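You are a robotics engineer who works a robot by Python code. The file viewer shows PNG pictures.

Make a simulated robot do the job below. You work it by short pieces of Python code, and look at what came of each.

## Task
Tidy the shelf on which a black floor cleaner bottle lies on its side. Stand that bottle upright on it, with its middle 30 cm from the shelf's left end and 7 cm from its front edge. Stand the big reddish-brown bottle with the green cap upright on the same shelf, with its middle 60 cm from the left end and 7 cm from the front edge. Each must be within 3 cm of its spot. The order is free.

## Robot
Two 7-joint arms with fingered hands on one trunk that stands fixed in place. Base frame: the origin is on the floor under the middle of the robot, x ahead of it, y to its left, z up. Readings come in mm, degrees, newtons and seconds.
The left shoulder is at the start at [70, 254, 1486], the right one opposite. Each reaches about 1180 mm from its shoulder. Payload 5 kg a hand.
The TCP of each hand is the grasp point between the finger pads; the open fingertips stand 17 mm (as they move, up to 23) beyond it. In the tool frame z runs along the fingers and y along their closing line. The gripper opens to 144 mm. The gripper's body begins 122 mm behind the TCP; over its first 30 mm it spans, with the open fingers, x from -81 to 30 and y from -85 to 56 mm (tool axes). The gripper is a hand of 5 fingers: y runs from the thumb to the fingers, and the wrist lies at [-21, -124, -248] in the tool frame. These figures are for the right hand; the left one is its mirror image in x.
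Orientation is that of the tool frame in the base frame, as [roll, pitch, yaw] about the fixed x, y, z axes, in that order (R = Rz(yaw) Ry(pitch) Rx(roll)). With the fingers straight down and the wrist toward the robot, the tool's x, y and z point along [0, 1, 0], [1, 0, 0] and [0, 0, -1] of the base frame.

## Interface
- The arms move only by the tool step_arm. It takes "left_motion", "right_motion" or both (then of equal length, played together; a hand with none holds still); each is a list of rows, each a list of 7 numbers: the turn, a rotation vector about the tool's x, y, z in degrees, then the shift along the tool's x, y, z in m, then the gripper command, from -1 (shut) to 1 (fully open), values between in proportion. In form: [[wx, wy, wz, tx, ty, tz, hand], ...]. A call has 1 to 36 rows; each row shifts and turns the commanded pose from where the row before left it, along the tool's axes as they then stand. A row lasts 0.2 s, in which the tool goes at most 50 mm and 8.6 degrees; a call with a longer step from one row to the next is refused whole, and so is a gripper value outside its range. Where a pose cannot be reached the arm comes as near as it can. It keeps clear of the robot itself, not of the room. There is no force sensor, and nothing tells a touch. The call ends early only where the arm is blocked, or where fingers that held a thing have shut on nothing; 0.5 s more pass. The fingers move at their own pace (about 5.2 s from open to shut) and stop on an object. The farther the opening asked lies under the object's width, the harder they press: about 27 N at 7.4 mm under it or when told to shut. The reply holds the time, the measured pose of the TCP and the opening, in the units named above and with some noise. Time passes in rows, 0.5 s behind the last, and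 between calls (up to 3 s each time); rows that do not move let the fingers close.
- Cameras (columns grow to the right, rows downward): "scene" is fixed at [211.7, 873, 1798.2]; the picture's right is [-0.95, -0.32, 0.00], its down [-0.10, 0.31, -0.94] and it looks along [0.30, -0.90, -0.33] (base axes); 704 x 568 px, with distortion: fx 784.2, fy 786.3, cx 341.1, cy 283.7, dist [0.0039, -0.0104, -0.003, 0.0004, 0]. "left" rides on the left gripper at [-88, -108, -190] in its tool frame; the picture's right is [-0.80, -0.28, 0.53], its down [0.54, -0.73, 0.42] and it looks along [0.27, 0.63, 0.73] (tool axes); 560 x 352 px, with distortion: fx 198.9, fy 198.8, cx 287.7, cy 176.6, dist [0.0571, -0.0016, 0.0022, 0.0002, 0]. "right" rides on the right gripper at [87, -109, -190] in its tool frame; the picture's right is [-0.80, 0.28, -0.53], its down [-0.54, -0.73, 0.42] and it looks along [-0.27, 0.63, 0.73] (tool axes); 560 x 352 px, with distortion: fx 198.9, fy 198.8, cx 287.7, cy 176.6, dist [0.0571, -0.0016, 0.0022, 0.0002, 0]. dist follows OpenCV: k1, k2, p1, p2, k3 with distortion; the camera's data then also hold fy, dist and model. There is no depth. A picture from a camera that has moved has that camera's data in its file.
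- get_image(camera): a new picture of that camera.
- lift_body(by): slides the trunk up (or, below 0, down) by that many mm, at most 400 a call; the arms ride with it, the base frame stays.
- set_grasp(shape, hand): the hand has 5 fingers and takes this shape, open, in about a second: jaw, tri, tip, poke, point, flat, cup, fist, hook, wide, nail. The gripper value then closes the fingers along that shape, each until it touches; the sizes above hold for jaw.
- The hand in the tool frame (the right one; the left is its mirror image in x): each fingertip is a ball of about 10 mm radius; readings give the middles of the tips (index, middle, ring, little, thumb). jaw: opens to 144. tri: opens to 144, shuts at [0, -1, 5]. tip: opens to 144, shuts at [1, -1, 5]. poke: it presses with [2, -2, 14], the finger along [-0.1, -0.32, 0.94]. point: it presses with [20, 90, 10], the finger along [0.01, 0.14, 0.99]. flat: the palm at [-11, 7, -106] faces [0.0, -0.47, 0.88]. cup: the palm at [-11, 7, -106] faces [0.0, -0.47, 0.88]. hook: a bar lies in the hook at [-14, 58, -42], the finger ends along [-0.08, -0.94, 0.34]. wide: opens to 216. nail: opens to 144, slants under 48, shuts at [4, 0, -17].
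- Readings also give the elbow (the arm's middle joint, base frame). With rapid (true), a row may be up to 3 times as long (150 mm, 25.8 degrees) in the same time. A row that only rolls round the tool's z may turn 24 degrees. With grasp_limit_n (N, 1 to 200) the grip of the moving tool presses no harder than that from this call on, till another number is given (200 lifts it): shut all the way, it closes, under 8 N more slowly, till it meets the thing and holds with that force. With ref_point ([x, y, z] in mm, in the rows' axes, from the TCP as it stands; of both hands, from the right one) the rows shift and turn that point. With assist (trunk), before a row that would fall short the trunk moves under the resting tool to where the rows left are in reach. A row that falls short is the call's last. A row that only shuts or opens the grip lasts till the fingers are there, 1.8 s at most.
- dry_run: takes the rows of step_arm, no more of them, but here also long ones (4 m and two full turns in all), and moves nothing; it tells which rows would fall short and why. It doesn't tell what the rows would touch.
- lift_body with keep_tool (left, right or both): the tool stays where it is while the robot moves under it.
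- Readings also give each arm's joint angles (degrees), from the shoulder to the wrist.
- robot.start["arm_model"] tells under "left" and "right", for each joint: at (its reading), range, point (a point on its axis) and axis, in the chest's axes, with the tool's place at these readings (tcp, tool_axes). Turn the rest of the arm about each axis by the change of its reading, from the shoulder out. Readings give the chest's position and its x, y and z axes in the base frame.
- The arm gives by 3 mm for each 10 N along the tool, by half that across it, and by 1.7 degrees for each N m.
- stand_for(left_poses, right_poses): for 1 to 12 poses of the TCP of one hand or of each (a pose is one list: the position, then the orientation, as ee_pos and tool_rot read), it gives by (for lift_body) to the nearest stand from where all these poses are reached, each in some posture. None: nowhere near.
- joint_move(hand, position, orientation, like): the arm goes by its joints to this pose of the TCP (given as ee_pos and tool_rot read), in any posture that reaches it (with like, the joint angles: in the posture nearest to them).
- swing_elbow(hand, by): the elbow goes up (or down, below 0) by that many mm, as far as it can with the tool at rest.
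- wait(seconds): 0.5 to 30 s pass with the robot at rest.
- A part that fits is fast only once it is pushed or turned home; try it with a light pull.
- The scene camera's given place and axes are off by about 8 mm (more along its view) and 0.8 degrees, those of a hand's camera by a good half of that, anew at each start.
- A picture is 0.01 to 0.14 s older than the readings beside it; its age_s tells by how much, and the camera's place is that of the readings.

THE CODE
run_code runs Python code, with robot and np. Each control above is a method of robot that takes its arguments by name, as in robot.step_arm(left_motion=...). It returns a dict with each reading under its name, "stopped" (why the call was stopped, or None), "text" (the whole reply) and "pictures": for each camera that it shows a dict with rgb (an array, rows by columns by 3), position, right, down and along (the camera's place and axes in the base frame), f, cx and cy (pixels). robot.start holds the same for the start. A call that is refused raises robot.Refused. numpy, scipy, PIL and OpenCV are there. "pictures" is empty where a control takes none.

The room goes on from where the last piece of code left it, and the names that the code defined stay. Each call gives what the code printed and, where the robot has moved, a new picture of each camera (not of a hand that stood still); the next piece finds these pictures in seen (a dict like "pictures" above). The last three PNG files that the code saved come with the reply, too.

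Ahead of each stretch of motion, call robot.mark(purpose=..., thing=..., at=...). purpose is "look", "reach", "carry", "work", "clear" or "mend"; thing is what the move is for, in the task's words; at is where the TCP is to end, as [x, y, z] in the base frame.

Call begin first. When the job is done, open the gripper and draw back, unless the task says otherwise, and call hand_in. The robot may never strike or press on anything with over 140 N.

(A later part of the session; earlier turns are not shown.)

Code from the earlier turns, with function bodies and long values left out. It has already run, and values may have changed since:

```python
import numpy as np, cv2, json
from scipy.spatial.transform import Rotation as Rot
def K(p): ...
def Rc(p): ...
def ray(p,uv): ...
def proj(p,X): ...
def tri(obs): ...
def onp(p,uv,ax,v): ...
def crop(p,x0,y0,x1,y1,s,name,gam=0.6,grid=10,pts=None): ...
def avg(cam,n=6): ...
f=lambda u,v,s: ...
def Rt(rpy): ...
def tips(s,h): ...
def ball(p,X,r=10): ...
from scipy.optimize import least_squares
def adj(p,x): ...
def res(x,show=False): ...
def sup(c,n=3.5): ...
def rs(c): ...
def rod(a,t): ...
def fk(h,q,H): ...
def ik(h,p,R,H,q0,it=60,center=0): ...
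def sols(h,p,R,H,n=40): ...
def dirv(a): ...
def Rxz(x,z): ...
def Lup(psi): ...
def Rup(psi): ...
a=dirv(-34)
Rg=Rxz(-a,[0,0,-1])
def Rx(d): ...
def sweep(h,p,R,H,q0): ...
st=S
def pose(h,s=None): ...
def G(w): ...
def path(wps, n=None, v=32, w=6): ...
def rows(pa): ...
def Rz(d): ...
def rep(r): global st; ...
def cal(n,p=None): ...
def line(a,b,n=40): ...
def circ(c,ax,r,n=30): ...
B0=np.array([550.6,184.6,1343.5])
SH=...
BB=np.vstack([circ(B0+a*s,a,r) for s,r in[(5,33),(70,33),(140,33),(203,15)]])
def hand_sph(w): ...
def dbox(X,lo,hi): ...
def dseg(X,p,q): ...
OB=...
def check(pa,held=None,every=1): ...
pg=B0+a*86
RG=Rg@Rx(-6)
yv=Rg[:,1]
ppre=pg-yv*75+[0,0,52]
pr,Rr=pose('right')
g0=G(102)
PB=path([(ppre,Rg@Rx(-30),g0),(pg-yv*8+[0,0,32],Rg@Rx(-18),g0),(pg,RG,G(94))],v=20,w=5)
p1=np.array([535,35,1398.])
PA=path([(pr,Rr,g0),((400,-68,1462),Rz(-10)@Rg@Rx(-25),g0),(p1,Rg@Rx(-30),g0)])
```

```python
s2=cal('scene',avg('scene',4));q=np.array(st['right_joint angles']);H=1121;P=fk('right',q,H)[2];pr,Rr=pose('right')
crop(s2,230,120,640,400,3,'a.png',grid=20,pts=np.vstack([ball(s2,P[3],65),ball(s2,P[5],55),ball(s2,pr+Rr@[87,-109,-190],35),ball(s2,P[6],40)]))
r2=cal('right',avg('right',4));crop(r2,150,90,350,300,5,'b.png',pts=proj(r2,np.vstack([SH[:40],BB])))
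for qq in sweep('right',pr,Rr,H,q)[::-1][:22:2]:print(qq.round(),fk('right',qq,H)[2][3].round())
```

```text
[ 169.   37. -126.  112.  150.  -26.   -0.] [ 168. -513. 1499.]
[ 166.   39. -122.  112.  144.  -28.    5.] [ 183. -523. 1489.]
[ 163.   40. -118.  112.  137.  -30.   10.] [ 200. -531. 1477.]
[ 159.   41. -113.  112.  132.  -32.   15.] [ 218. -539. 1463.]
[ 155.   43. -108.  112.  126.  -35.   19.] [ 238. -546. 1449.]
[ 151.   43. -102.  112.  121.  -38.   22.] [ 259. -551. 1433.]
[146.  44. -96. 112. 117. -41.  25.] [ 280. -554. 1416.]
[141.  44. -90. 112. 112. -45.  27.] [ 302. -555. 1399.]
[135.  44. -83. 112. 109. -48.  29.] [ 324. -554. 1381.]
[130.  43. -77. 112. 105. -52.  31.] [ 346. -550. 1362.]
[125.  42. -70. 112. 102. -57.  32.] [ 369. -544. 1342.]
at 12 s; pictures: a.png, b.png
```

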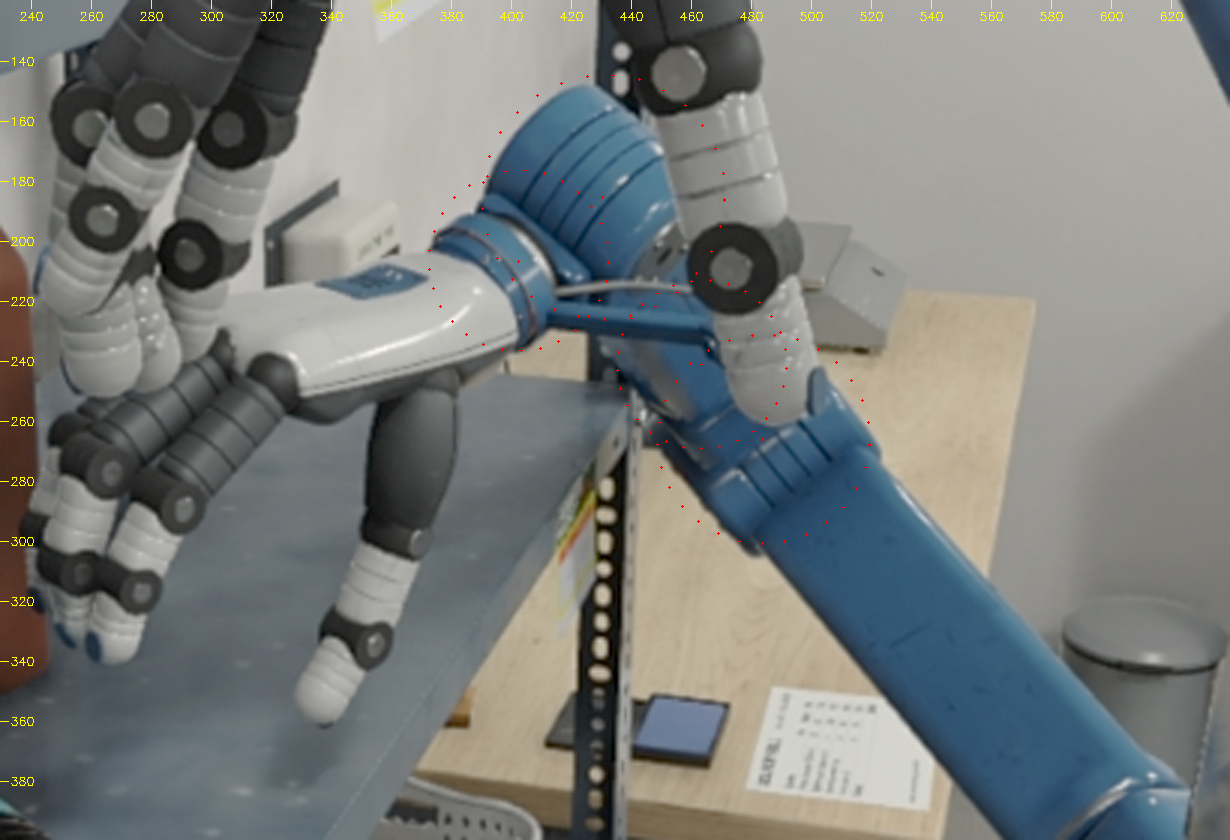

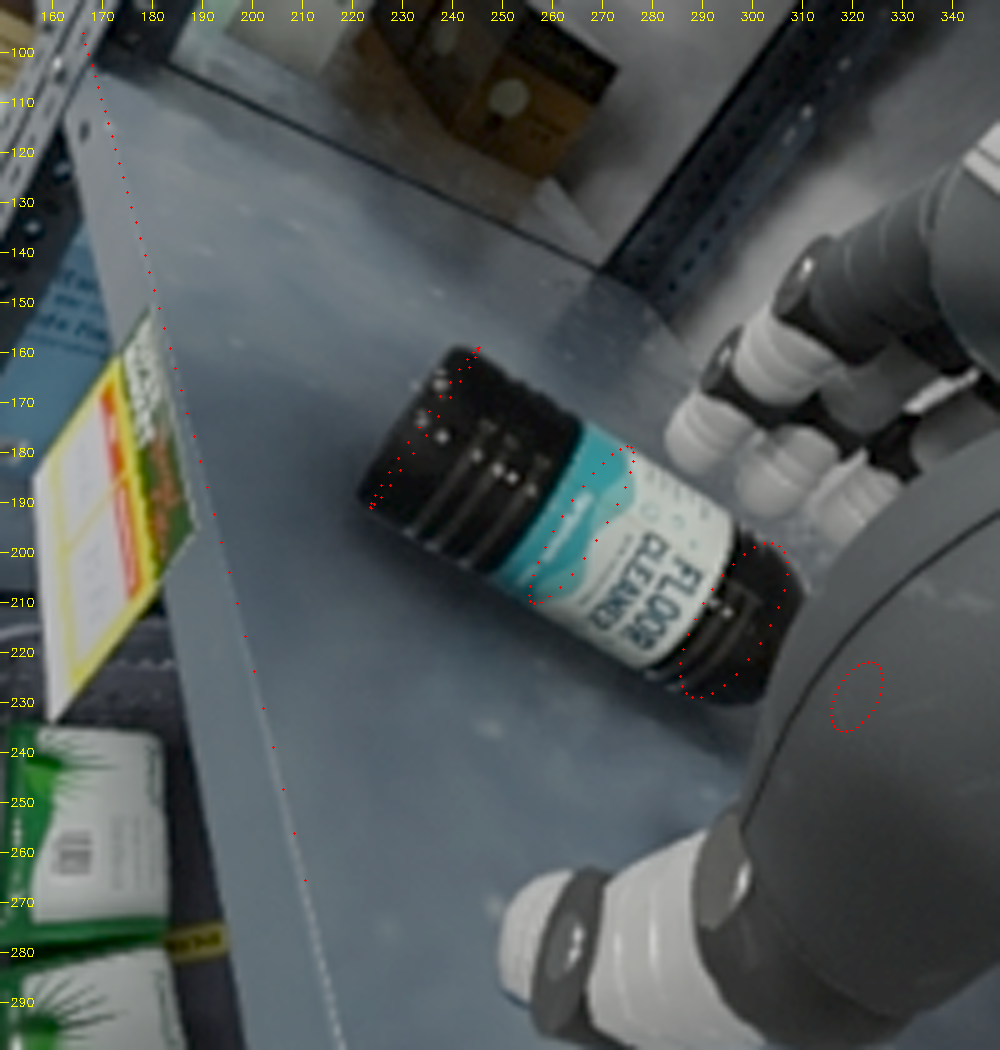

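```python
st_real=st
qs=[qq for qq in sweep('right',pr,Rr,H,q) if qq[0]>120];qq=min(qs,key=lambda x:abs(fk('right',x,H)[2][3][2]-1380))
st=dict(st_real);st['right_joint angles']=qq
RG=Rg@Rx(-8);pg[2]=1343
PB=path([(pr,Rr,g0),(pg-yv*45+[0,0,38],Rg@Rx(-30),g0),(pg-yv*6+[0,0,20],Rg@Rx(-21),g0),(pg,RG,G(92))],v=22,w=5)
held=(np.vstack([circ(B0+a*s,a,r) for s,r in[(-2,31),(140,33),(203,15)]])-pg)@RG
def sl(R0,R1,t):return R0@Rot.from_rotvec(Rot.from_matrix(R0.T@R1).as_rotvec()*t).as_matrix()
RU=Lup(15)
PC=path([(pg,RG,-1),(pg+[-4,10,26],sl(RG,RU,.08)@Rx(-3),-1),((590,180,1412),sl(RG,RU,.5),-1),((564,199,1422),RU,-1)],v=22,w=6)
gb=G(112);pb=np.array([726,-96,1452.])
PD=path([(np.array([564,199,1398.]),RU,gb),((496,180,1405),RU,gb),((480,90,1430),Lup(12),gb),((530,-50,1452),Lup(3),gb),(pb-dirv(-4)*110,Lup(-4),gb),(pb,Lup(-4),gb),((564,-101,1452),Lup(5),gb),((470,-110,1452),Lup(5),gb)])
check(PB+PC+PD,held=held)
st=st_real
```

```text
, 'lefthand': 146, 'held': [21, 286, 166]}
19 True [ 600.  170. 1403.] [140.  20. -88.  96.  99. -55.  11.] [ 364. -381. 1467.] {'shelf': 68, 'upper': 55, 'tag': 36, 'black': 6, 'brown': 195, 'lefthand': 136, 'held': [21, 280, 175]}
20 True [ 596.  174. 1407.] [141.  20. -88.  98.  96. -53.  10.] [ 357. -381. 1472.] {'shelf': 73, 'upper': 68, 'tag': 50, 'black': 10, 'brown': 209, 'lefthand': 130, 'held': [20, 276, 184]}
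21 True [ 592.  178. 1411.] [142.  20. -89. 100.  92. -52.   9.] [ 352. -383. 1476.] {'shelf': 77, 'upper': 82, 'tag': 64, 'black': 13, 'brown': 212, 'lefthand': 125, 'held': [19, 273, 192]}
22 True [ 588.  181. 1413.] [143.  21. -89. 102.  89. -50.   8.] [ 347. -385. 1479.] {'shelf': 80, 'upper': 90, 'tag': 78, 'black': 15, 'brown': 215, 'lefthand': 120, 'held': [17, 271, 200]}
23 True [ 585.  184. 1415.] [143.  21. -90. 105.  85. -49.   8.] [ 343. -388. 1481.] {'shelf': 83, 'upper': 99, 'tag': 91, 'black': 18, 'brown': 218, 'lefthand': 112, 'held': [16, 266, 209]}
24 True [ 582.  187. 1416.] [144.  21. -90. 107.  80. -47.   8.] [ 339. -391. 1482.] {'shelf': 86, 'upper': 110, 'tag': 104, 'black': 20, 'brown': 221, 'lefthand': 104, 'held': [16, 262, 217]}
25 True [ 579.  190. 1418.] [144.  22. -91. 109.  75. -46.   8.] [ 336. -394. 1483.] {'shelf': 88, 'upper': 122, 'tag': 118, 'black': 23, 'brown': 224, 'lefthand': 98, 'held': [15, 258, 225]}
26 True [ 576.  192. 1419.] [144.  22. -91. 112.  70. -44.   9.] [ 335. -398. 1482.] {'shelf': 91, 'upper': 132, 'tag': 131, 'black': 25, 'brown': 227, 'lefthand': 95, 'held': [16, 255, 231]}
27 True [ 573.  194. 1420.] [144.  23. -92. 114.  64. -43.   9.] [ 336. -402. 1480.] {'shelf': 92, 'upper': 144, 'tag': 143, 'black': 28, 'brown': 229, 'lefthand': 96, 'held': [17, 252, 237]}
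28 True [ 570.  196. 1421.] [143.  23. -92. 116.  57. -42.  10.] [ 339. -406. 1476.] {'shelf': 79, 'upper': 155, 'tag': 154, 'black': 30, 'brown': 231, 'lefthand': 100, 'held': [18, 250, 243]}
29 True [ 567.  198. 1422.] [143.  24. -92. 118.  51. -42.  10.] [ 344. -411. 1470.] {'shelf': 66, 'upper': 167, 'tag': 163, 'black': 32, 'brown': 233, 'lefthand': 107, 'held': [20, 249, 248]}
30 True [ 565.  199. 1422.] [141.  25. -92. 120.  46. -41.   9.] [ 349. -416. 1464.] {'shelf': 55, 'upper': 177, 'tag': 170, 'black': 34, 'brown': 235, 'lefthand': 115, 'held': [22, 248, 252]}
31 True [ 564.  199. 1422.] [141.  25. -92. 121.  43. -41.   9.] [ 352. -418. 1460.] {'shelf': 50, 'upper': 182, 'tag': 173, 'black': 35, 'brown': 236, 'lefthand': 119, 'held': [23, 248, 254]}
32 True [ 564.  199. 1398.] [139.  25. -92. 123.  39. -43.  11.] [ 365. -418. 1450.] {'shelf': 46, 'upper': 197, 'tag': 185, 'black': 15, 'brown': 210, 'lefthand': 141, 'held': [0, 258, 254]}
33 True [ 548.  198. 1399.] [140.  25. -91. 125.  40. -44.  12.] [ 359. -418. 1455.] {'shelf': 60, 'upper': 196, 'tag': 189, 'black': 20, 'brown': 217, 'lefthand': 137, 'held': [0, 254, 260]}
34 True [ 520.  193. 1401.] [142.  25. -90. 127.  42. -46.  13.] [ 346. -422. 1464.] {'shelf': 67, 'upper': 195, 'tag': 199, 'black': 33, 'brown': 228, 'lefthand': 134, 'held': [2, 244, 270]}
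35 True [ 497.  181. 1404.] [144.  27. -89. 129.  45. -47.  13.] [ 331. -432. 1470.] {'shelf': 75, 'upper': 199, 'tag': 209, 'black': 52, 'brown': 234, 'lefthand': 135, 'held': [6, 231, 274]}
36 True [ 489.  162. 1411.] [145.  29. -89. 131.  47. -47.  12.] [ 317. -451. 1470.] {'shelf': 82, 'upper': 200, 'tag': 218, 'black': 67, 'brown': 226, 'lefthand': 137, 'held': [12, 211, 264]}
37 True [ 483.  130. 1420.] [147.  33. -89. 132.  51. -46.  10.] [ 296. -481. 1466.] {'shelf': 92, 'upper': 192, 'tag': 222, 'black': 67, 'brown': 212, 'lefthand': 145, 'held': [22, 180, 245]}
38 True [ 480.   97. 1429.] [149.  38. -89. 134.  55. -45.   7.] [ 275. -511. 1458.] {'shelf': 101, 'upper': 184, 'tag': 206, 'black': 73, 'brown': 198, 'lefthand': 159, 'held': [30, 148, 225]}
39 True [ 482.   66. 1435.] [151.  41. -90. 135.  58. -44.   4.] [ 258. -536. 1447.] {'shelf': 106, 'upper': 177, 'tag': 192, 'black': 83, 'brown': 186, 'lefthand': 176, 'held': [36, 121, 207]}
40 True [ 489.   34. 1441.] [152.  45. -91. 135.  61. -43.   0.] [ 242. -560. 1433.] {'shelf': 111, 'upper': 170, 'tag': 176, 'black': 97, 'brown': 173, 'lefthand': 196, 'held': [42, 96, 185]}
41 True [ 499.    3. 1446.] [153.  49. -92. 135.  64. -43.  -4.] [ 229. -581. 1418.] {'shelf': 117, 'upper': 163, 'tag': 154, 'black': 114, 'brown': 162, 'lefthand': 218, 'held': [48, 77, 163]}
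42 True [ 513.  -26. 1450.] [153.  51. -94. 135.  66. -43.  -7.] [ 221. -597. 1405.] {'shelf': 120, 'upper': 158, 'tag': 136, 'black': 128, 'brown': 150, 'lefthand': 240, 'held': [52, 70, 142]}
43 True [ 528.  -48. 1452.] [153.  53. -95. 134.  66. -43.  -9.] [ 217. -606. 1395.] {'shelf': 118, 'upper': 156, 'tag': 125, 'black': 136, 'brown': 138, 'lefthand': 259, 'held': [53, 70, 124]}
44 True [ 548.  -64. 1452.] [152.  53. -96. 133.  65. -44. -10.] [ 219. -609. 1390.] {'shelf': 106, 'upper': 155, 'tag': 115, 'black': 136, 'brown': 120, 'lefthand': 275, 'held': [54, 78, 103]}
45 True [ 578.  -78. 1452.] [151.  53. -98. 131.  63. -45. -11.] [ 227. -607. 1389.] {'shelf': 84, 'upper': 148, 'tag': 106, 'black': 131, 'brown': 95, 'lefthand': 292, 'held': [54, 95, 73]}
46 True [ 610.  -87. 1452.] [149.  52. -99. 129.  60. -45. -11.] [ 238. -603. 1387.] {'shelf': 59, 'upper': 147, 'tag': 104, 'black': 122, 'brown': 65, 'lefthand': 309, 'held': [54, 120, 41]}
47 True [ 644.  -91. 1452.] [ 147.   52. -100.  126.   58.  -42.  -13.] [ 251. -599. 1384.] {'shelf': 35, 'upper': 145, 'tag': 103, 'black': 113, 'brown': 37, 'lefthand': 322, 'held': [54, 149, 7]}
48 True [ 684.  -93. 1452.] [ 145.   50. -101.  121.   57.  -39.  -14.] [ 268. -592. 1381.] {'shelf': 20, 'upper': 145, 'tag': 103, 'black': 104, 'brown': 21, 'lefthand': 336, 'held': [54, 185, -31]}
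49 True [ 716.  -95. 1452.] [ 143.   49. -102.  118.   56.  -37.  -16.] [ 281. -585. 1380.] {'shelf': 20, 'upper': 145, 'tag': 105, 'black': 98, 'brown': 14, 'lefthand': 351, 'held': [54, 215, -22]}
50 True [ 726.  -96. 1452.] [ 142.   49. -103.  117.   56.  -36.  -16.] [ 285. -584. 1379.] {'shelf': 20, 'upper': 145, 'tag': 108, 'black': 97, 'brown': 16, 'lefthand': 356, 'held': [54, 225, -16]}
51 True [ 712.  -97. 1452.] [ 143.   50. -103.  118.   57.  -35.  -17.] [ 277. -591. 1376.] {'shelf': 20, 'upper': 145, 'tag': 105, 'black': 101, 'brown': 18, 'lefthand': 352, 'held': [54, 211, -26]}
52 True [ 682.  -98. 1452.] [ 145.   52. -102.  121.   60.  -34.  -19.] [ 261. -604. 1371.] {'shelf': 20, 'upper': 145, 'tag': 103, 'black': 109, 'brown': 19, 'lefthand': 345, 'held': [54, 184, -30]}
53 True [ 644.  -99. 1452.] [ 147.   55. -102.  125.   64.  -34.  -21.] [ 240. -619. 1364.] {'shelf': 28, 'upper': 145, 'tag': 103, 'black': 120, 'brown': 36, 'lefthand': 334, 'held': [54, 149, 7]}
54 True [ 604. -100. 1452.] [ 150.   58. -101.  128.   69.  -34.  -22.] [ 219. -632. 1357.] {'shelf': 52, 'upper': 147, 'tag': 105, 'black': 137, 'brown': 70, 'lefthand': 322, 'held': [54, 115, 48]}
55 True [ 568. -101. 1452.] [ 152.   60. -100.  131.   72.  -35.  -22.] [ 202. -642. 1351.] {'shelf': 81, 'upper': 151, 'tag': 109, 'black': 155, 'brown': 103, 'lefthand': 315, 'held': [54, 88, 84]}
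56 True [ 537. -103. 1452.] [155.  61. -98. 134.  74. -37. -22.] [ 188. -648. 1348.] {'shelf': 108, 'upper': 155, 'tag': 113, 'black': 172, 'brown': 132, 'lefthand': 313, 'held': [54, 73, 114]}
57 True [ 507. -106. 1452.] [157.  63. -97. 136.  77. -39. -21.] [ 173. -654. 1345.] {'shelf': 122, 'upper': 157, 'tag': 115, 'black': 189, 'brown': 163, 'lefthand': 314, 'held': [54, 69, 145]}
58 True [ 482. -109. 1452.] [159.  64. -96. 138.  80. -40. -21.] [ 162. -658. 1341.] {'shelf': 123, 'upper': 159, 'tag': 117, 'black': 204, 'brown': 187, 'lefthand': 318, 'held': [54, 69, 169]}
59 True [ 470. -110. 1452.] [160.  64. -95. 138.  81. -41. -21.] [ 156. -660. 1339.] {'shelf': 124, 'upper': 162, 'tag': 119, 'black': 211, 'brown': 199, 'lefthand': 320, 'held': [54, 69, 181]}
at 12 s; pictures: none, as the robot has not moved
```

```python
st=dict(st_real);st['right_joint angles']=qq
check((PB+PC)[:20],held=held)
st=st_real
```

```text
0 True [ 536.   35. 1397.] [135.  44. -83. 112. 109. -48.  29.] [ 324. -554. 1381.] {'shelf': 42, 'upper': 90, 'tag': 53, 'black': 66, 'brown': 96, 'lefthand': 254, 'held': [54, 225, 59]}
1 True [ 543.   41. 1397.] [135.  43. -84. 111. 108. -48.  29.] [ 328. -549. 1382.] {'shelf': 42, 'upper': 88, 'tag': 49, 'black': 60, 'brown': 93, 'lefthand': 252, 'held': [54, 229, 57]}
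2 True [ 555.   52. 1395.] [135.  42. -84. 110. 107. -47.  29.] [ 337. -539. 1385.] {'shelf': 40, 'upper': 85, 'tag': 44, 'black': 49, 'brown': 90, 'lefthand': 249, 'held': [52, 237, 54]}
3 True [ 569.   67. 1392.] [134.  40. -85. 109. 106. -46.  29.] [ 347. -526. 1388.] {'shelf': 37, 'upper': 84, 'tag': 42, 'black': 37, 'brown': 88, 'lefthand': 244, 'held': [49, 248, 57]}
4 True [ 582.   81. 1387.] [133.  38. -86. 107. 105. -45.  29.] [ 357. -513. 1390.] {'shelf': 32, 'upper': 86, 'tag': 44, 'black': 27, 'brown': 82, 'lefthand': 239, 'held': [44, 262, 66]}
5 True [ 594.   96. 1382.] [133.  36. -86. 106. 104. -44.  30.] [ 366. -501. 1392.] {'shelf': 27, 'upper': 90, 'tag': 48, 'black': 21, 'brown': 80, 'lefthand': 236, 'held': [39, 276, 79]}
6 True [ 606.  113. 1375.] [132.  33. -87. 103. 105. -45.  29.] [ 378. -480. 1397.] {'shelf': 22, 'upper': 89, 'tag': 47, 'black': 19, 'brown': 83, 'lefthand': 232, 'held': [32, 293, 96]}
7 True [ 617.  129. 1366.] [132.  29. -87.  98. 108. -50.  25.] [ 391. -448. 1407.] {'shelf': 18, 'upper': 78, 'tag': 38, 'black': 21, 'brown': 79, 'lefthand': 230, 'held': [23, 312, 113]}
8 True [ 620.  133. 1358.] [132.  26. -87.  94. 111. -54.  23.] [ 398. -428. 1412.] {'shelf': 15, 'upper': 69, 'tag': 33, 'black': 17, 'brown': 81, 'lefthand': 223, 'held': [15, 321, 117]}
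9 True [ 621.  136. 1351.] [132.  24. -88.  91. 114. -59.  21.] [ 403. -410. 1417.] {'shelf': 13, 'upper': 62, 'tag': 32, 'black': 15, 'brown': 85, 'lefthand': 210, 'held': [8, 328, 119]}
10 True [ 622.  136. 1346.] [132.  22. -88.  88. 116. -62.  19.] [ 406. -395. 1421.] {'shelf': 11, 'upper': 56, 'tag': 33, 'black': 13, 'brown': 89, 'lefthand': 200, 'held': [3, 333, 120]}
11 True [ 622.  137. 1343.] [132.  21. -88.  87. 116. -64.  18.] [ 408. -387. 1422.] {'shelf': 11, 'upper': 53, 'tag': 36, 'black': 12, 'brown': 89, 'lefthand': 195, 'held': [0, 335, 120]}
12 True [ 622.  137. 1343.] [132.  21. -88.  87. 116. -64.  18.] [ 408. -387. 1422.] {'shelf': 13, 'upper': 53, 'tag': 36, 'black': -3, 'brown': 89, 'lefthand': 195, 'held': [0, 335, 120]}
13 True [ 621.  139. 1350.] [132.  21. -88.  88. 115. -63.  18.] [ 405. -388. 1425.] {'shelf': 19, 'upper': 50, 'tag': 29, 'black': -4, 'brown': 96, 'lefthand': 194, 'held': [7, 329, 124]}
14 True [ 619.  144. 1364.] [133.  21. -87.  89. 113. -61.  17.] [ 399. -391. 1430.] {'shelf': 30, 'upper': 45, 'tag': 17, 'black': -7, 'brown': 106, 'lefthand': 194, 'held': [15, 318, 131]}
15 True [ 616.  150. 1374.] [135.  21. -87.  90. 111. -60.  16.] [ 392. -388. 1438.] {'shelf': 40, 'upper': 39, 'tag': 10, 'black': -7, 'brown': 122, 'lefthand': 189, 'held': [19, 308, 139]}
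16 True [ 613.  155. 1383.] [136.  21. -87.  91. 108. -59.  14.] [ 385. -385. 1446.] {'shelf': 48, 'upper': 37, 'tag': 11, 'black': -5, 'brown': 140, 'lefthand': 173, 'held': [21, 300, 148]}
17 True [ 609.  160. 1391.] [137.  20. -87.  92. 105. -58.  13.] [ 378. -383. 1454.] {'shelf': 56, 'upper': 37, 'tag': 16, 'black': -1, 'brown': 159, 'lefthand': 158, 'held': [21, 292, 157]}
18 True [ 604.  165. 1397.] [139.  20. -88.  94. 102. -56.  12.] [ 371. -382. 1461.] {'shelf': 62, 'upper': 44, 'tag': 24, 'black': 2, 'brown': 177, 'lefthand': 146, 'held': [21, 286, 166]}
19 True [ 600.  170. 1403.] [140.  20. -88.  96.  99. -55.  11.] [ 364. -381. 1467.] {'shelf': 68, 'upper': 55, 'tag': 36, 'black': 6, 'brown': 195, 'lefthand': 136, 'held': [21, 280, 175]}
at 12 s; pictures: none, as the robot has not moved
```

```python
robot.mark(purpose='reach',thing='black floor cleaner bottle',at=pg.round().tolist())
r=robot.swing_elbow(hand='right',by=50);st=r;print(r['right_elbow'],r['right_joint angles'],r['right_ee_pos'],r['stopped'])
if r['right_elbow'][0]<350:
    pr,Rr=pose('right')
    PB=path([(pr,Rr,g0),(pg-yv*45+[0,0,38],Rg@Rx(-30),g0),(pg-yv*6+[0,0,20],Rg@Rx(-21),g0),(pg,RG,G(92))],v=22,w=5)
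    rep(robot.step_arm(right_motion=rows(PB)));print(tips(st,'right').round())
```

```text
[328.2, -553.6, 1376.3] [133.7, 43.9, -80.9, 112.1, 107.5, -49.9, 29.8] [536.2, 35.4, 1397.4] None
clock: 16.3
left_ee_pos: [363.3, 300.9, 1620.9]
left_tool_rot: [-179.9, 0.1, 90.0]
left_gripper_width: 143.8
left_shape: jaw
left_fingertips: [[-9.1, 80.8, 5.3], [16.0, 81.3, 6.0], [39.1, 84.1, 0.4], [61.5, 79.8, -26.8], [0.3, -83.5, 2.8]]
left_joint angles: [7.0, 145.7, 54.4, 72.0, 133.1, -108.7, 29.3]
left_elbow: [41.4, 489.4, 1523.9]
right_ee_pos: [621.2, 136.2, 1344.2]
right_tool_rot: [171.7, -0.2, 146.2]
right_gripper_width: 93.6
right_shape: jaw
right_fingertips: [[7.6, 56.6, 6.1], [-14.9, 55.2, 6.1], [-39.0, 57.5, 0.2], [-60.2, 60.3, -17.4], [0.5, -57.1, 3.9]]
right_joint angles: [130.9, 21.1, -86.1, 87.2, 115.0, -65.0, 18.8]
right_elbow: [408.1, -388.2, 1419.0]
right joints allow a turn about the tool's z of: [130.0, -100.0]
trunk travel left (down, up): [-219.0, 721.0]
chest position: [3.2, 1.8, 1120.7]
chest axes: [[1.0, 0.0, -0.0036], [0.0, 1.0, -0.001], [0.0036, 0.001, 1.0]]
[[ 647.  188. 1346.]
 [ 664.  174. 1346.]
 [ 685.  162. 1352.]
 [ 703.  150. 1370.]
 [ 590.   90. 1332.]]
at 16 s; pictures: scene, right
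```

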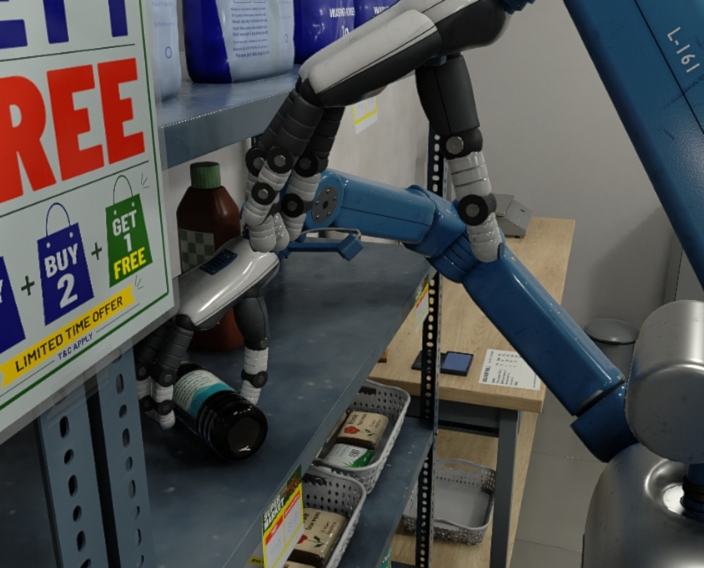

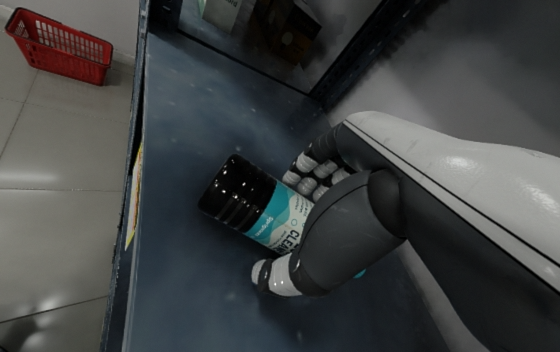

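```python
def rep(r):
    global st
    st=r;print('stopped',r['stopped']);print('\n'.join(l for l in r['text'].split('\n') if not l.startswith(('left','chest axes','trunk'))))
robot.mark(purpose='reach',thing='black floor cleaner bottle',at=[622,137,1341])
rep(robot.step_arm(right_motion=[[0,0,0,0,0,.003,G(82)],[0,0,0,0,0,0,-1]]))
```

```text
stopped None
clock: 19.3
right_ee_pos: [621.3, 135.2, 1339.9]
right_tool_rot: [171.7, -0.2, 146.2]
right_gripper_width: 55.5
right_shape: jaw
right_fingertips: [[7.9, 37.6, 5.6], [-15.0, 37.7, 5.6], [-39.2, 38.0, -0.1], [-60.3, 35.8, -17.1], [1.2, -41.6, 3.7]]
right_joint angles: [130.7, 21.3, -86.1, 87.8, 114.7, -64.7, 19.0]
right_elbow: [411.6, -389.5, 1413.6]
right joints allow a turn about the tool's z of: [130.0, -100.0]
chest position: [3.6, 2.2, 1120.6]
at 19 s; pictures: scene, right
```

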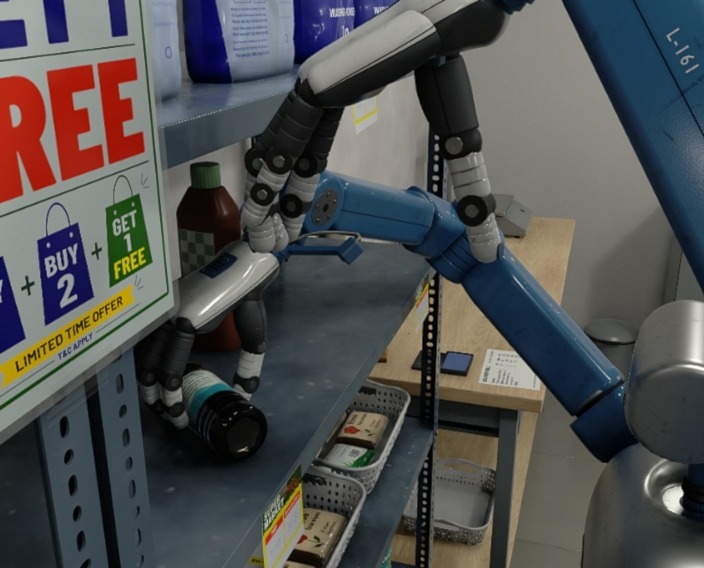

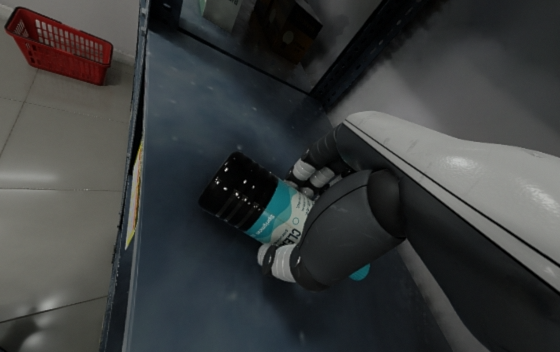

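```python
pr,Rr=pose('right');rgrip=avg('right',3);pgrip,Rgrip=pr,Rr
held=(np.vstack([circ(B0+a*s,a,r) for s,r in[(-2,31),(140,33),(203,15)]])-pr)@Rr
PC=path([(pr,Rr,-1),(pr+[-2,16,28],sl(Rr,RU,.07)@Rx(-9),-1),((594,182,1410),sl(Rr,RU,.5)@Rx(-6),-1),((564,199,1420),RU,-1)],v=20,w=6.5)
check(PC,held=held);print(robot.dry_run(right_motion=rows(PC))['text'][:100],np.linalg.norm(np.array(rows(PC))[:,:3],axis=1).max())
```

```text
0 True [ 621.  135. 1340.] [130.  21. -86.  88. 115. -65.  19.] [ 414. -390. 1413.] {'shelf': 10, 'upper': 57, 'tag': 38, 'black': -4, 'brown': 88, 'lefthand': 199, 'held': [0, 335, 120]}
1 True [ 621.  139. 1346.] [131.  22. -86.  89. 113. -62.  19.] [ 412. -396. 1413.] {'shelf': 14, 'upper': 58, 'tag': 33, 'black': -3, 'brown': 91, 'lefthand': 202, 'held': [7, 331, 124]}
2 True [ 620.  145. 1357.] [131.  23. -86.  92. 110. -58.  20.] [ 408. -408. 1412.] {'shelf': 22, 'upper': 62, 'tag': 28, 'black': -10, 'brown': 96, 'lefthand': 208, 'held': [16, 323, 132]}
3 True [ 619.  152. 1369.] [132.  24. -85.  94. 107. -55.  20.] [ 402. -411. 1416.] {'shelf': 31, 'upper': 62, 'tag': 24, 'black': -15, 'brown': 107, 'lefthand': 203, 'held': [21, 314, 140]}
4 True [ 617.  158. 1378.] [133.  23. -86.  95. 104. -54.  19.] [ 397. -407. 1424.] {'shelf': 39, 'upper': 59, 'tag': 21, 'black': -15, 'brown': 123, 'lefthand': 188, 'held': [23, 306, 149]}
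5 True [ 614.  163. 1386.] [134.  23. -86.  96. 102. -53.  17.] [ 391. -405. 1431.] {'shelf': 47, 'upper': 58, 'tag': 22, 'black': -12, 'brown': 141, 'lefthand': 172, 'held': [23, 299, 158]}
6 True [ 610.  168. 1393.] [135.  23. -86.  97.  99. -51.  15.] [ 386. -403. 1437.] {'shelf': 54, 'upper': 61, 'tag': 27, 'black': -7, 'brown': 159, 'lefthand': 157, 'held': [23, 291, 167]}
7 True [ 605.  173. 1400.] [136.  23. -86.  99.  95. -50.  13.] [ 380. -403. 1443.] {'shelf': 61, 'upper': 69, 'tag': 37, 'black': -2, 'brown': 177, 'lefthand': 145, 'held': [22, 285, 177]}
8 True [ 601.  177. 1405.] [137.  23. -86. 101.  92. -49.  11.] [ 375. -404. 1448.] {'shelf': 67, 'upper': 79, 'tag': 49, 'black': 2, 'brown': 195, 'lefthand': 135, 'held': [21, 280, 186]}
9 True [ 596.  180. 1409.] [138.  23. -87. 103.  88. -47.  10.] [ 370. -405. 1451.] {'shelf': 72, 'upper': 92, 'tag': 63, 'black': 6, 'brown': 211, 'lefthand': 130, 'held': [19, 276, 195]}
10 True [ 592.  183. 1411.] [139.  23. -87. 105.  84. -46.   9.] [ 365. -406. 1454.] {'shelf': 75, 'upper': 100, 'tag': 77, 'black': 10, 'brown': 215, 'lefthand': 125, 'held': [18, 273, 203]}
11 True [ 588.  186. 1413.] [139.  23. -88. 107.  80. -44.   8.] [ 361. -408. 1457.] {'shelf': 79, 'upper': 108, 'tag': 91, 'black': 13, 'brown': 218, 'lefthand': 117, 'held': [16, 267, 212]}
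12 True [ 585.  189. 1415.] [140.  24. -88. 109.  75. -43.   8.] [ 358. -410. 1459.] {'shelf': 83, 'upper': 119, 'tag': 106, 'black': 16, 'brown': 221, 'lefthand': 108, 'held': [15, 262, 221]}
13 True [ 581.  192. 1417.] [140.  24. -89. 112.  70. -42.   8.] [ 355. -411. 1461.] {'shelf': 86, 'upper': 130, 'tag': 121, 'black': 20, 'brown': 224, 'lefthand': 102, 'held': [15, 258, 229]}
14 True [ 577.  194. 1418.] [140.  24. -89. 114.  64. -42.   8.] [ 354. -413. 1461.] {'shelf': 85, 'upper': 141, 'tag': 136, 'black': 23, 'brown': 227, 'lefthand': 101, 'held': [15, 254, 235]}
15 True [ 573.  196. 1419.] [140.  24. -90. 116.  58. -42.   8.] [ 355. -414. 1460.] {'shelf': 74, 'upper': 154, 'tag': 151, 'black': 26, 'brown': 230, 'lefthand': 103, 'held': [16, 251, 242]}
16 True [ 569.  198. 1420.] [140.  25. -90. 118.  51. -42.   8.] [ 357. -416. 1457.] {'shelf': 63, 'upper': 166, 'tag': 163, 'black': 30, 'brown': 233, 'lefthand': 109, 'held': [18, 249, 249]}
17 True [ 566.  199. 1420.] [139.  25. -90. 120.  46. -42.   8.] [ 360. -418. 1454.] {'shelf': 54, 'upper': 178, 'tag': 171, 'black': 32, 'brown': 235, 'lefthand': 117, 'held': [20, 248, 254]}
18 True [ 564.  199. 1420.] [139.  25. -90. 121.  43. -42.   7.] [ 362. -419. 1452.] {'shelf': 49, 'upper': 184, 'tag': 175, 'black': 33, 'brown': 236, 'lefthand': 121, 'held': [21, 248, 256]}
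every row is in reach
right fingertips at the last pose, as now bent (base frame): [[560.0, 239.0, 1 6.570398208410384
at 19 s; pictures: scene
```

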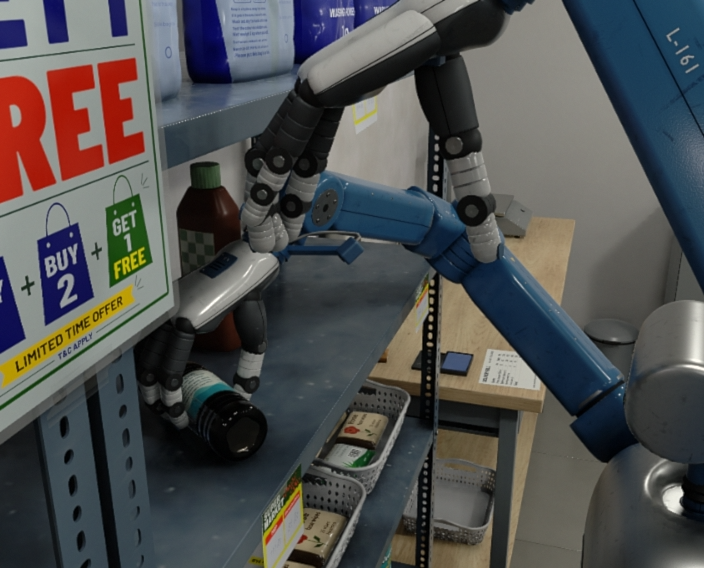

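```python
robot.mark(purpose='carry',thing='black floor cleaner bottle',at=[564,199,1420])
rep(robot.step_arm(right_motion=rows(PC)))
```

```text
stopped None
clock: 23.5
right_ee_pos: [564.9, 199.8, 1422.0]
right_tool_rot: [-91.3, 89.8, -76.4]
right_gripper_width: 52.2
right_shape: jaw
right_fingertips: [[8.5, 37.1, 6.1], [-16.6, 33.6, 6.7], [-38.9, 32.9, 0.2], [-60.3, 34.2, -17.0], [1.0, -39.3, 4.2]]
right_joint angles: [139.0, 24.8, -90.0, 120.9, 43.9, -42.3, 6.5]
right_elbow: [357.0, -420.7, 1449.8]
right joints allow a turn about the tool's z of: [140.0, -210.0]
chest position: [4.8, 2.2, 1121.5]
at 23 s; pictures: scene, right
```

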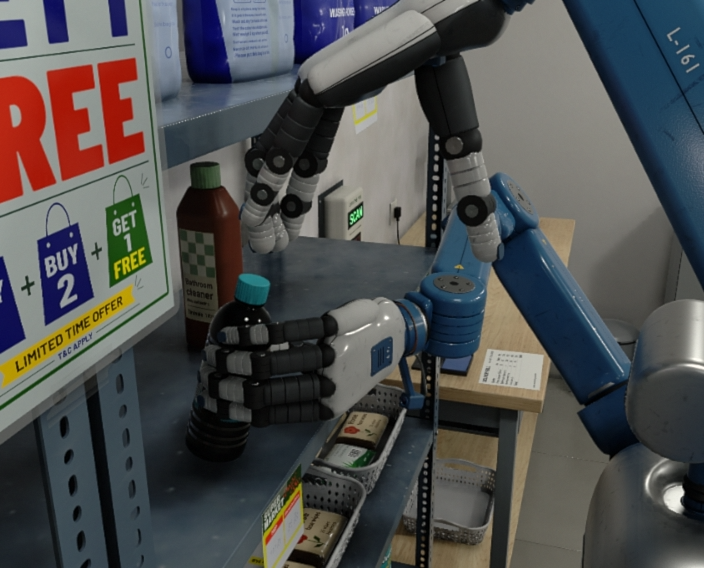

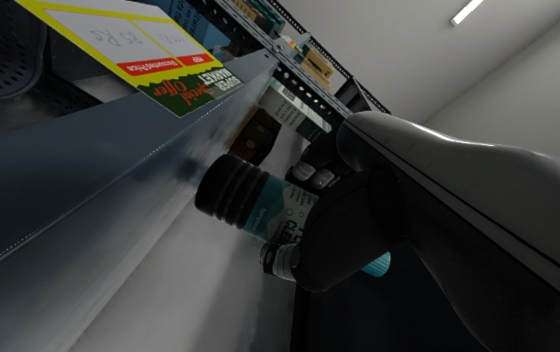

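```python
s3,r3,l3=cal('scene',avg('scene',4)),cal('right',avg('right',5)),cal('left',avg('left',4))
crop(s3,160,260,340,480,6,'a.png');crop(r3,170,120,410,300,6,'b.png',gam=.45);crop(l3,280,80,440,240,7,'c.png')
```

```text
at 23 s; pictures: a.png, b.png, c.png
```

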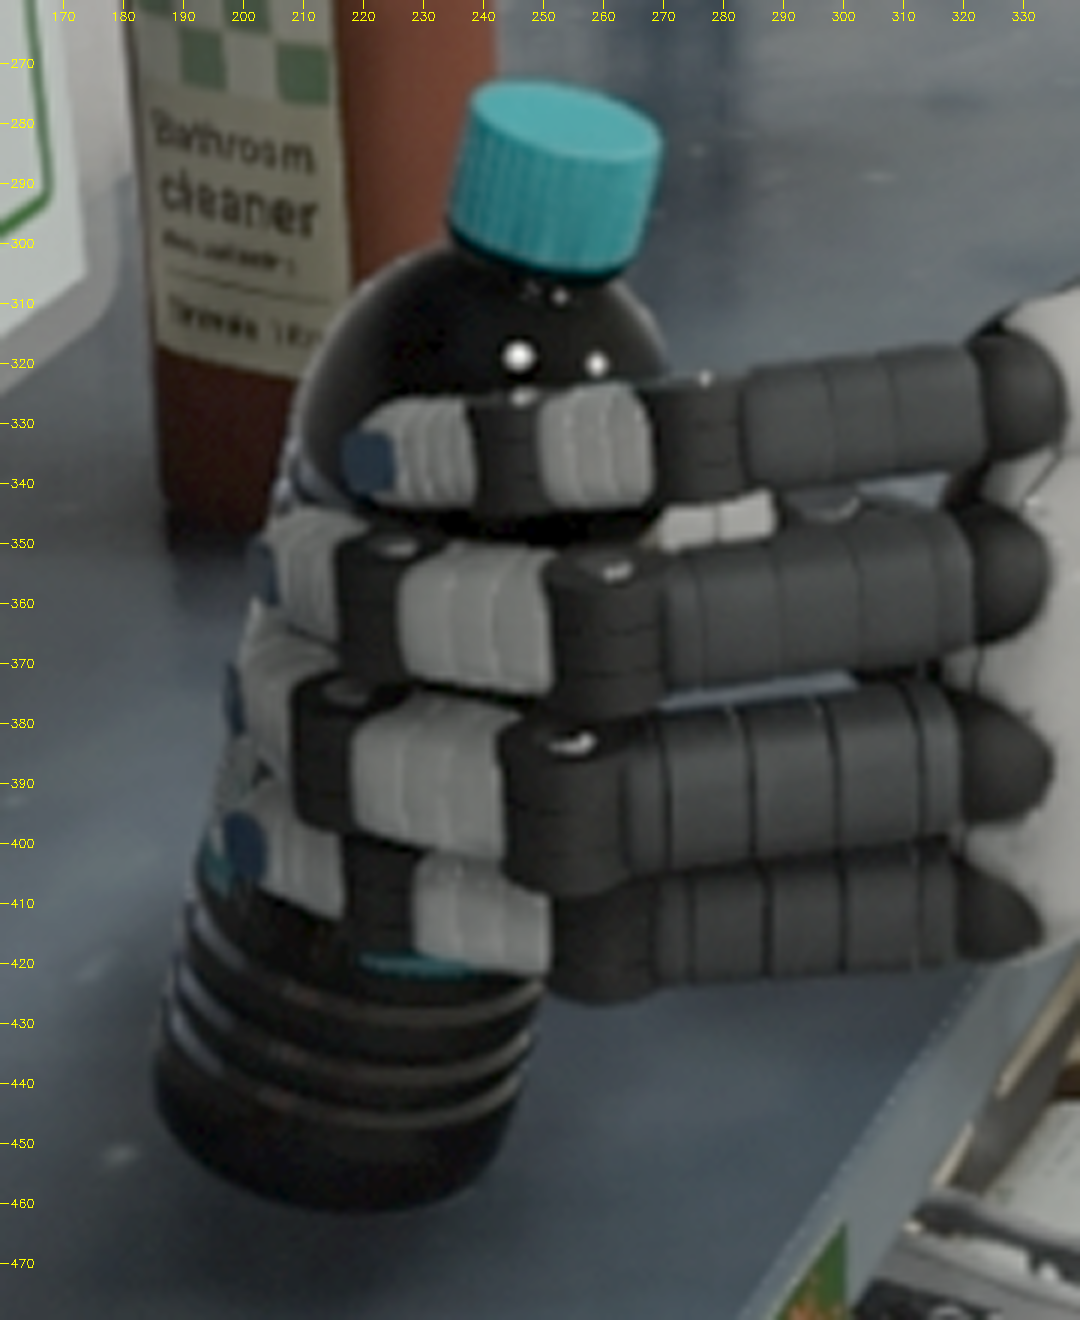

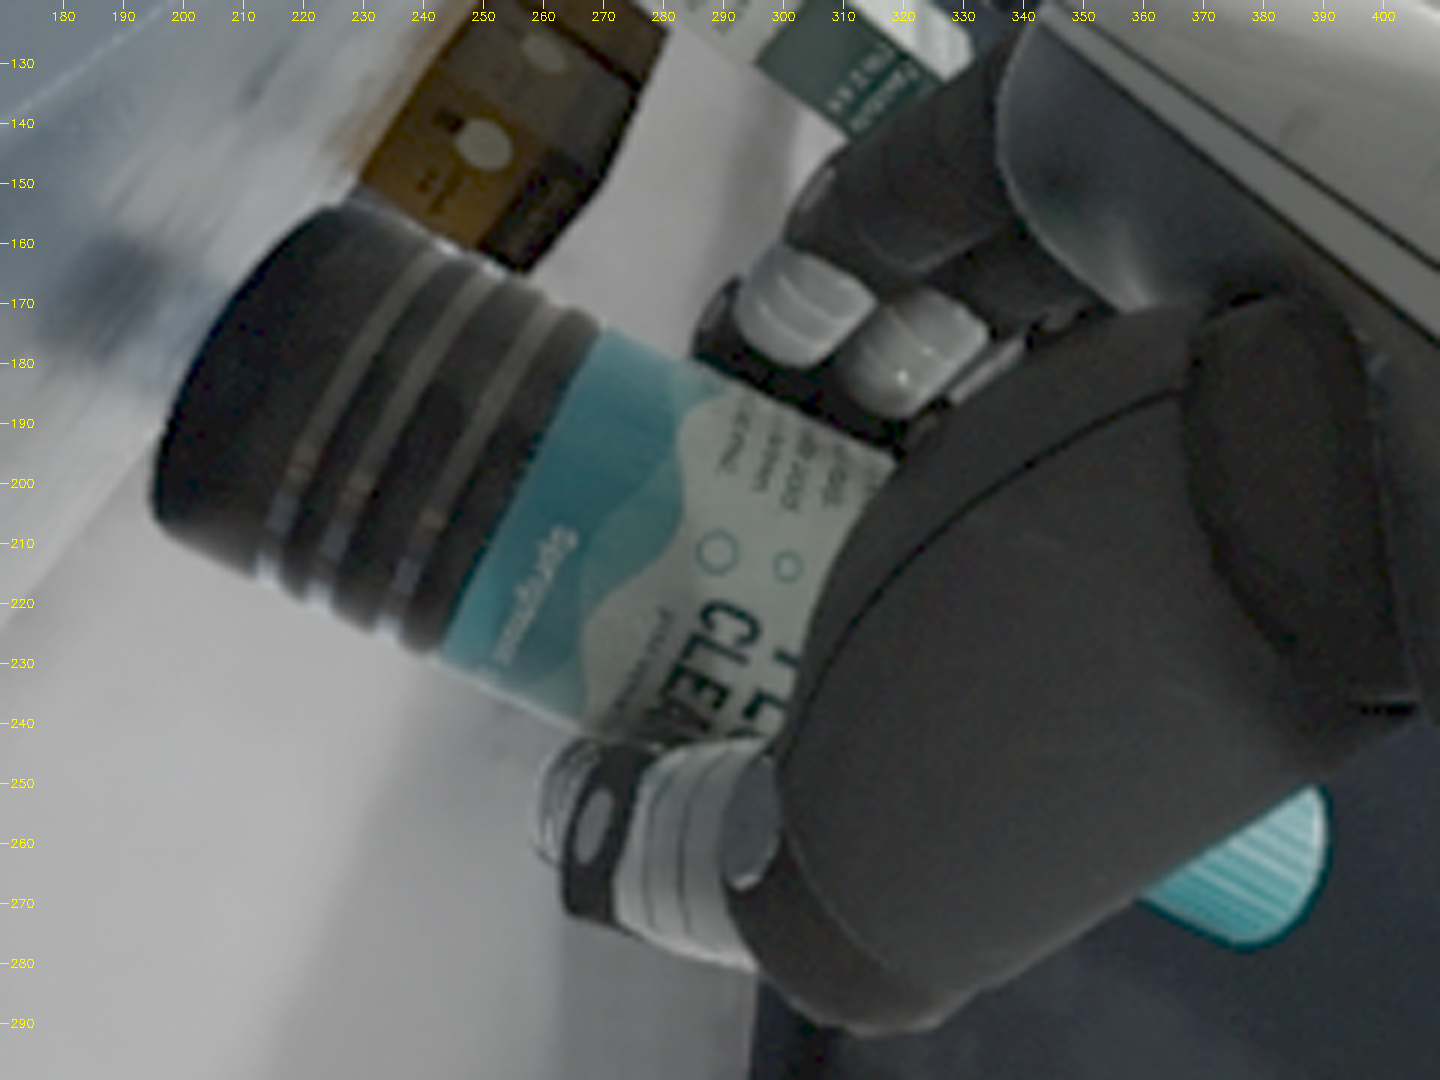

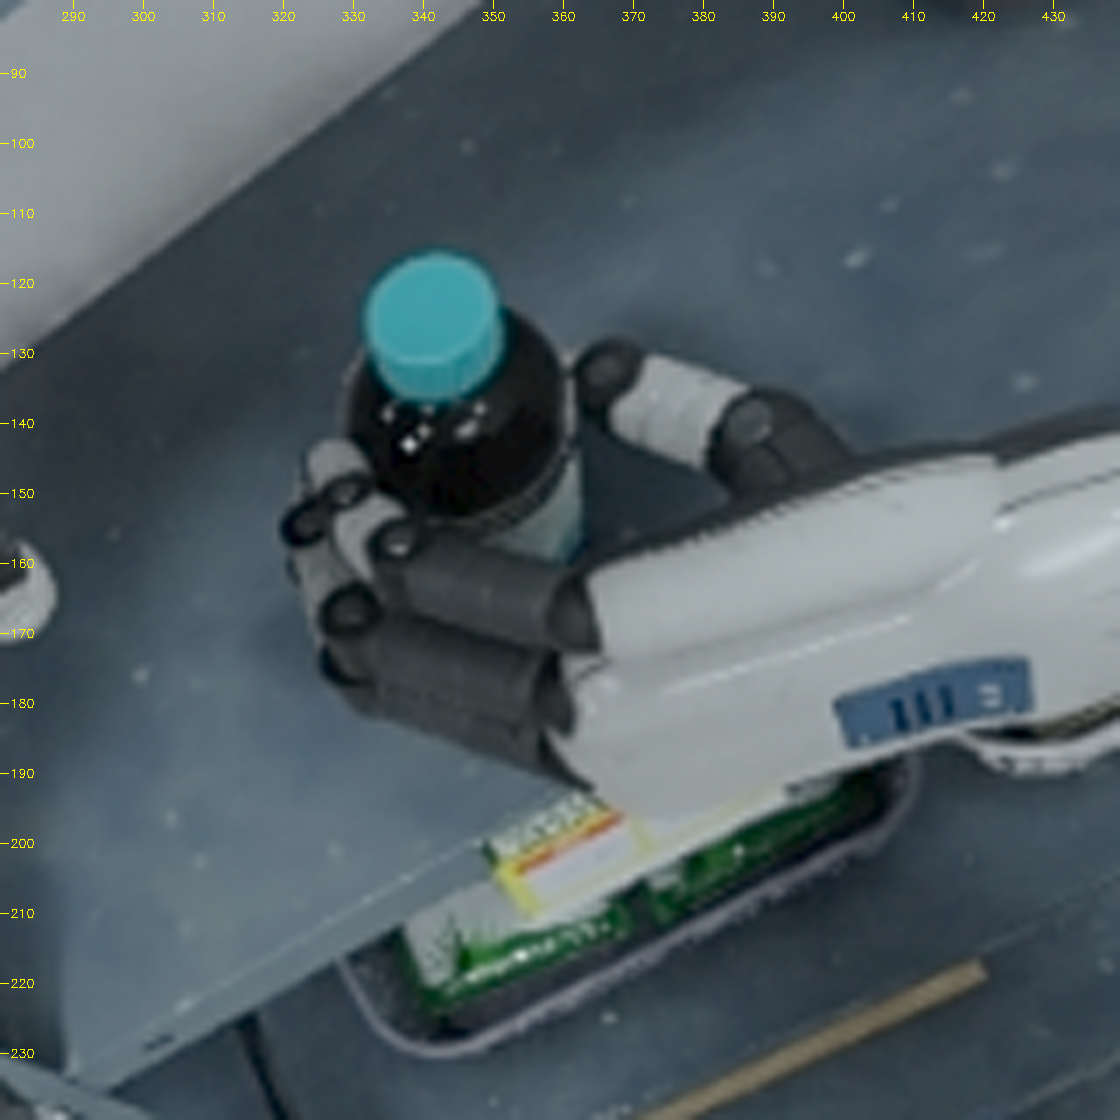

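```python
top,e=tri([(s3,(253.8,279.5)),(l3,(341.3,123.3))]);print(top,e)
def fitcyl(edges,top,c0):
    def rs(x):
        c=np.array([x[0],x[1],c0[2]]);u=np.array([x[2],x[3],1]);u/=np.linalg.norm(u);r=[]
        for p,uv in edges:
            o,d=ray(p,uv);n=np.cross(u,d);n/=np.linalg.norm(n);r.append(abs((c-o)@n)-x[4])
        if top is not None:r+=list(np.cross(top-c,u))
        return r
    s=least_squares(rs,[c0[0],c0[1],0,0,32]);u=np.array([s.x[2],s.x[3],1]);u/=np.linalg.norm(u)
    print('res',s.fun.round(1),'r',s.x[4].round(1));return np.array([s.x[0],s.x[1],c0[2]]),u
c,u=fitcyl([(s3,(185.5,437)),(s3,(192.5,402)),(s3,(249.7,426)),(s3,(245.5,443)),(r3,(271,173.5)),(r3,(315,194)),(r3,(243,229.5)),(r3,(263,240)),(r3,(234,156)),(r3,(208,214))],top,(560,199,1422))
print(c.round(1),u.round(3),np.degrees(np.arccos(u[2])))
pr,Rr=pose('right');print('in tool',Rr.T@(c-pr),Rr.T@u,'top s',(top-c)@u)
tp=c+u*((top-c)@u)
pp=np.vstack([circ(tp,u,15.5),circ(tp-u*203,u,27),circ(tp-u*195,u,32)])
crop(s3,160,260,340,480,5,'a.png',pts=proj(s3,pp));crop(r3,170,120,410,300,5,'b.png',gam=.45,pts=proj(r3,pp))
```

```text
[ 529.3  185.2 1527.2] [1.2, 1.2]
res [-0.7  0.  -0.5 -0.5  0.3  2.  -0.5  0.1 -0.8  0.6 -0.7 -0.8 -0.2] r 32.9
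[ 553.9  197.8 1422. ] [-0.233 -0.109  0.966] 14.912719143933645
in tool [ -0.00219092   0.88113749 -11.16304127] [-0.96613385 -0.04898591 -0.2533491 ] top s 108.75983528062616
at 23 s; pictures: a.png, b.png
```

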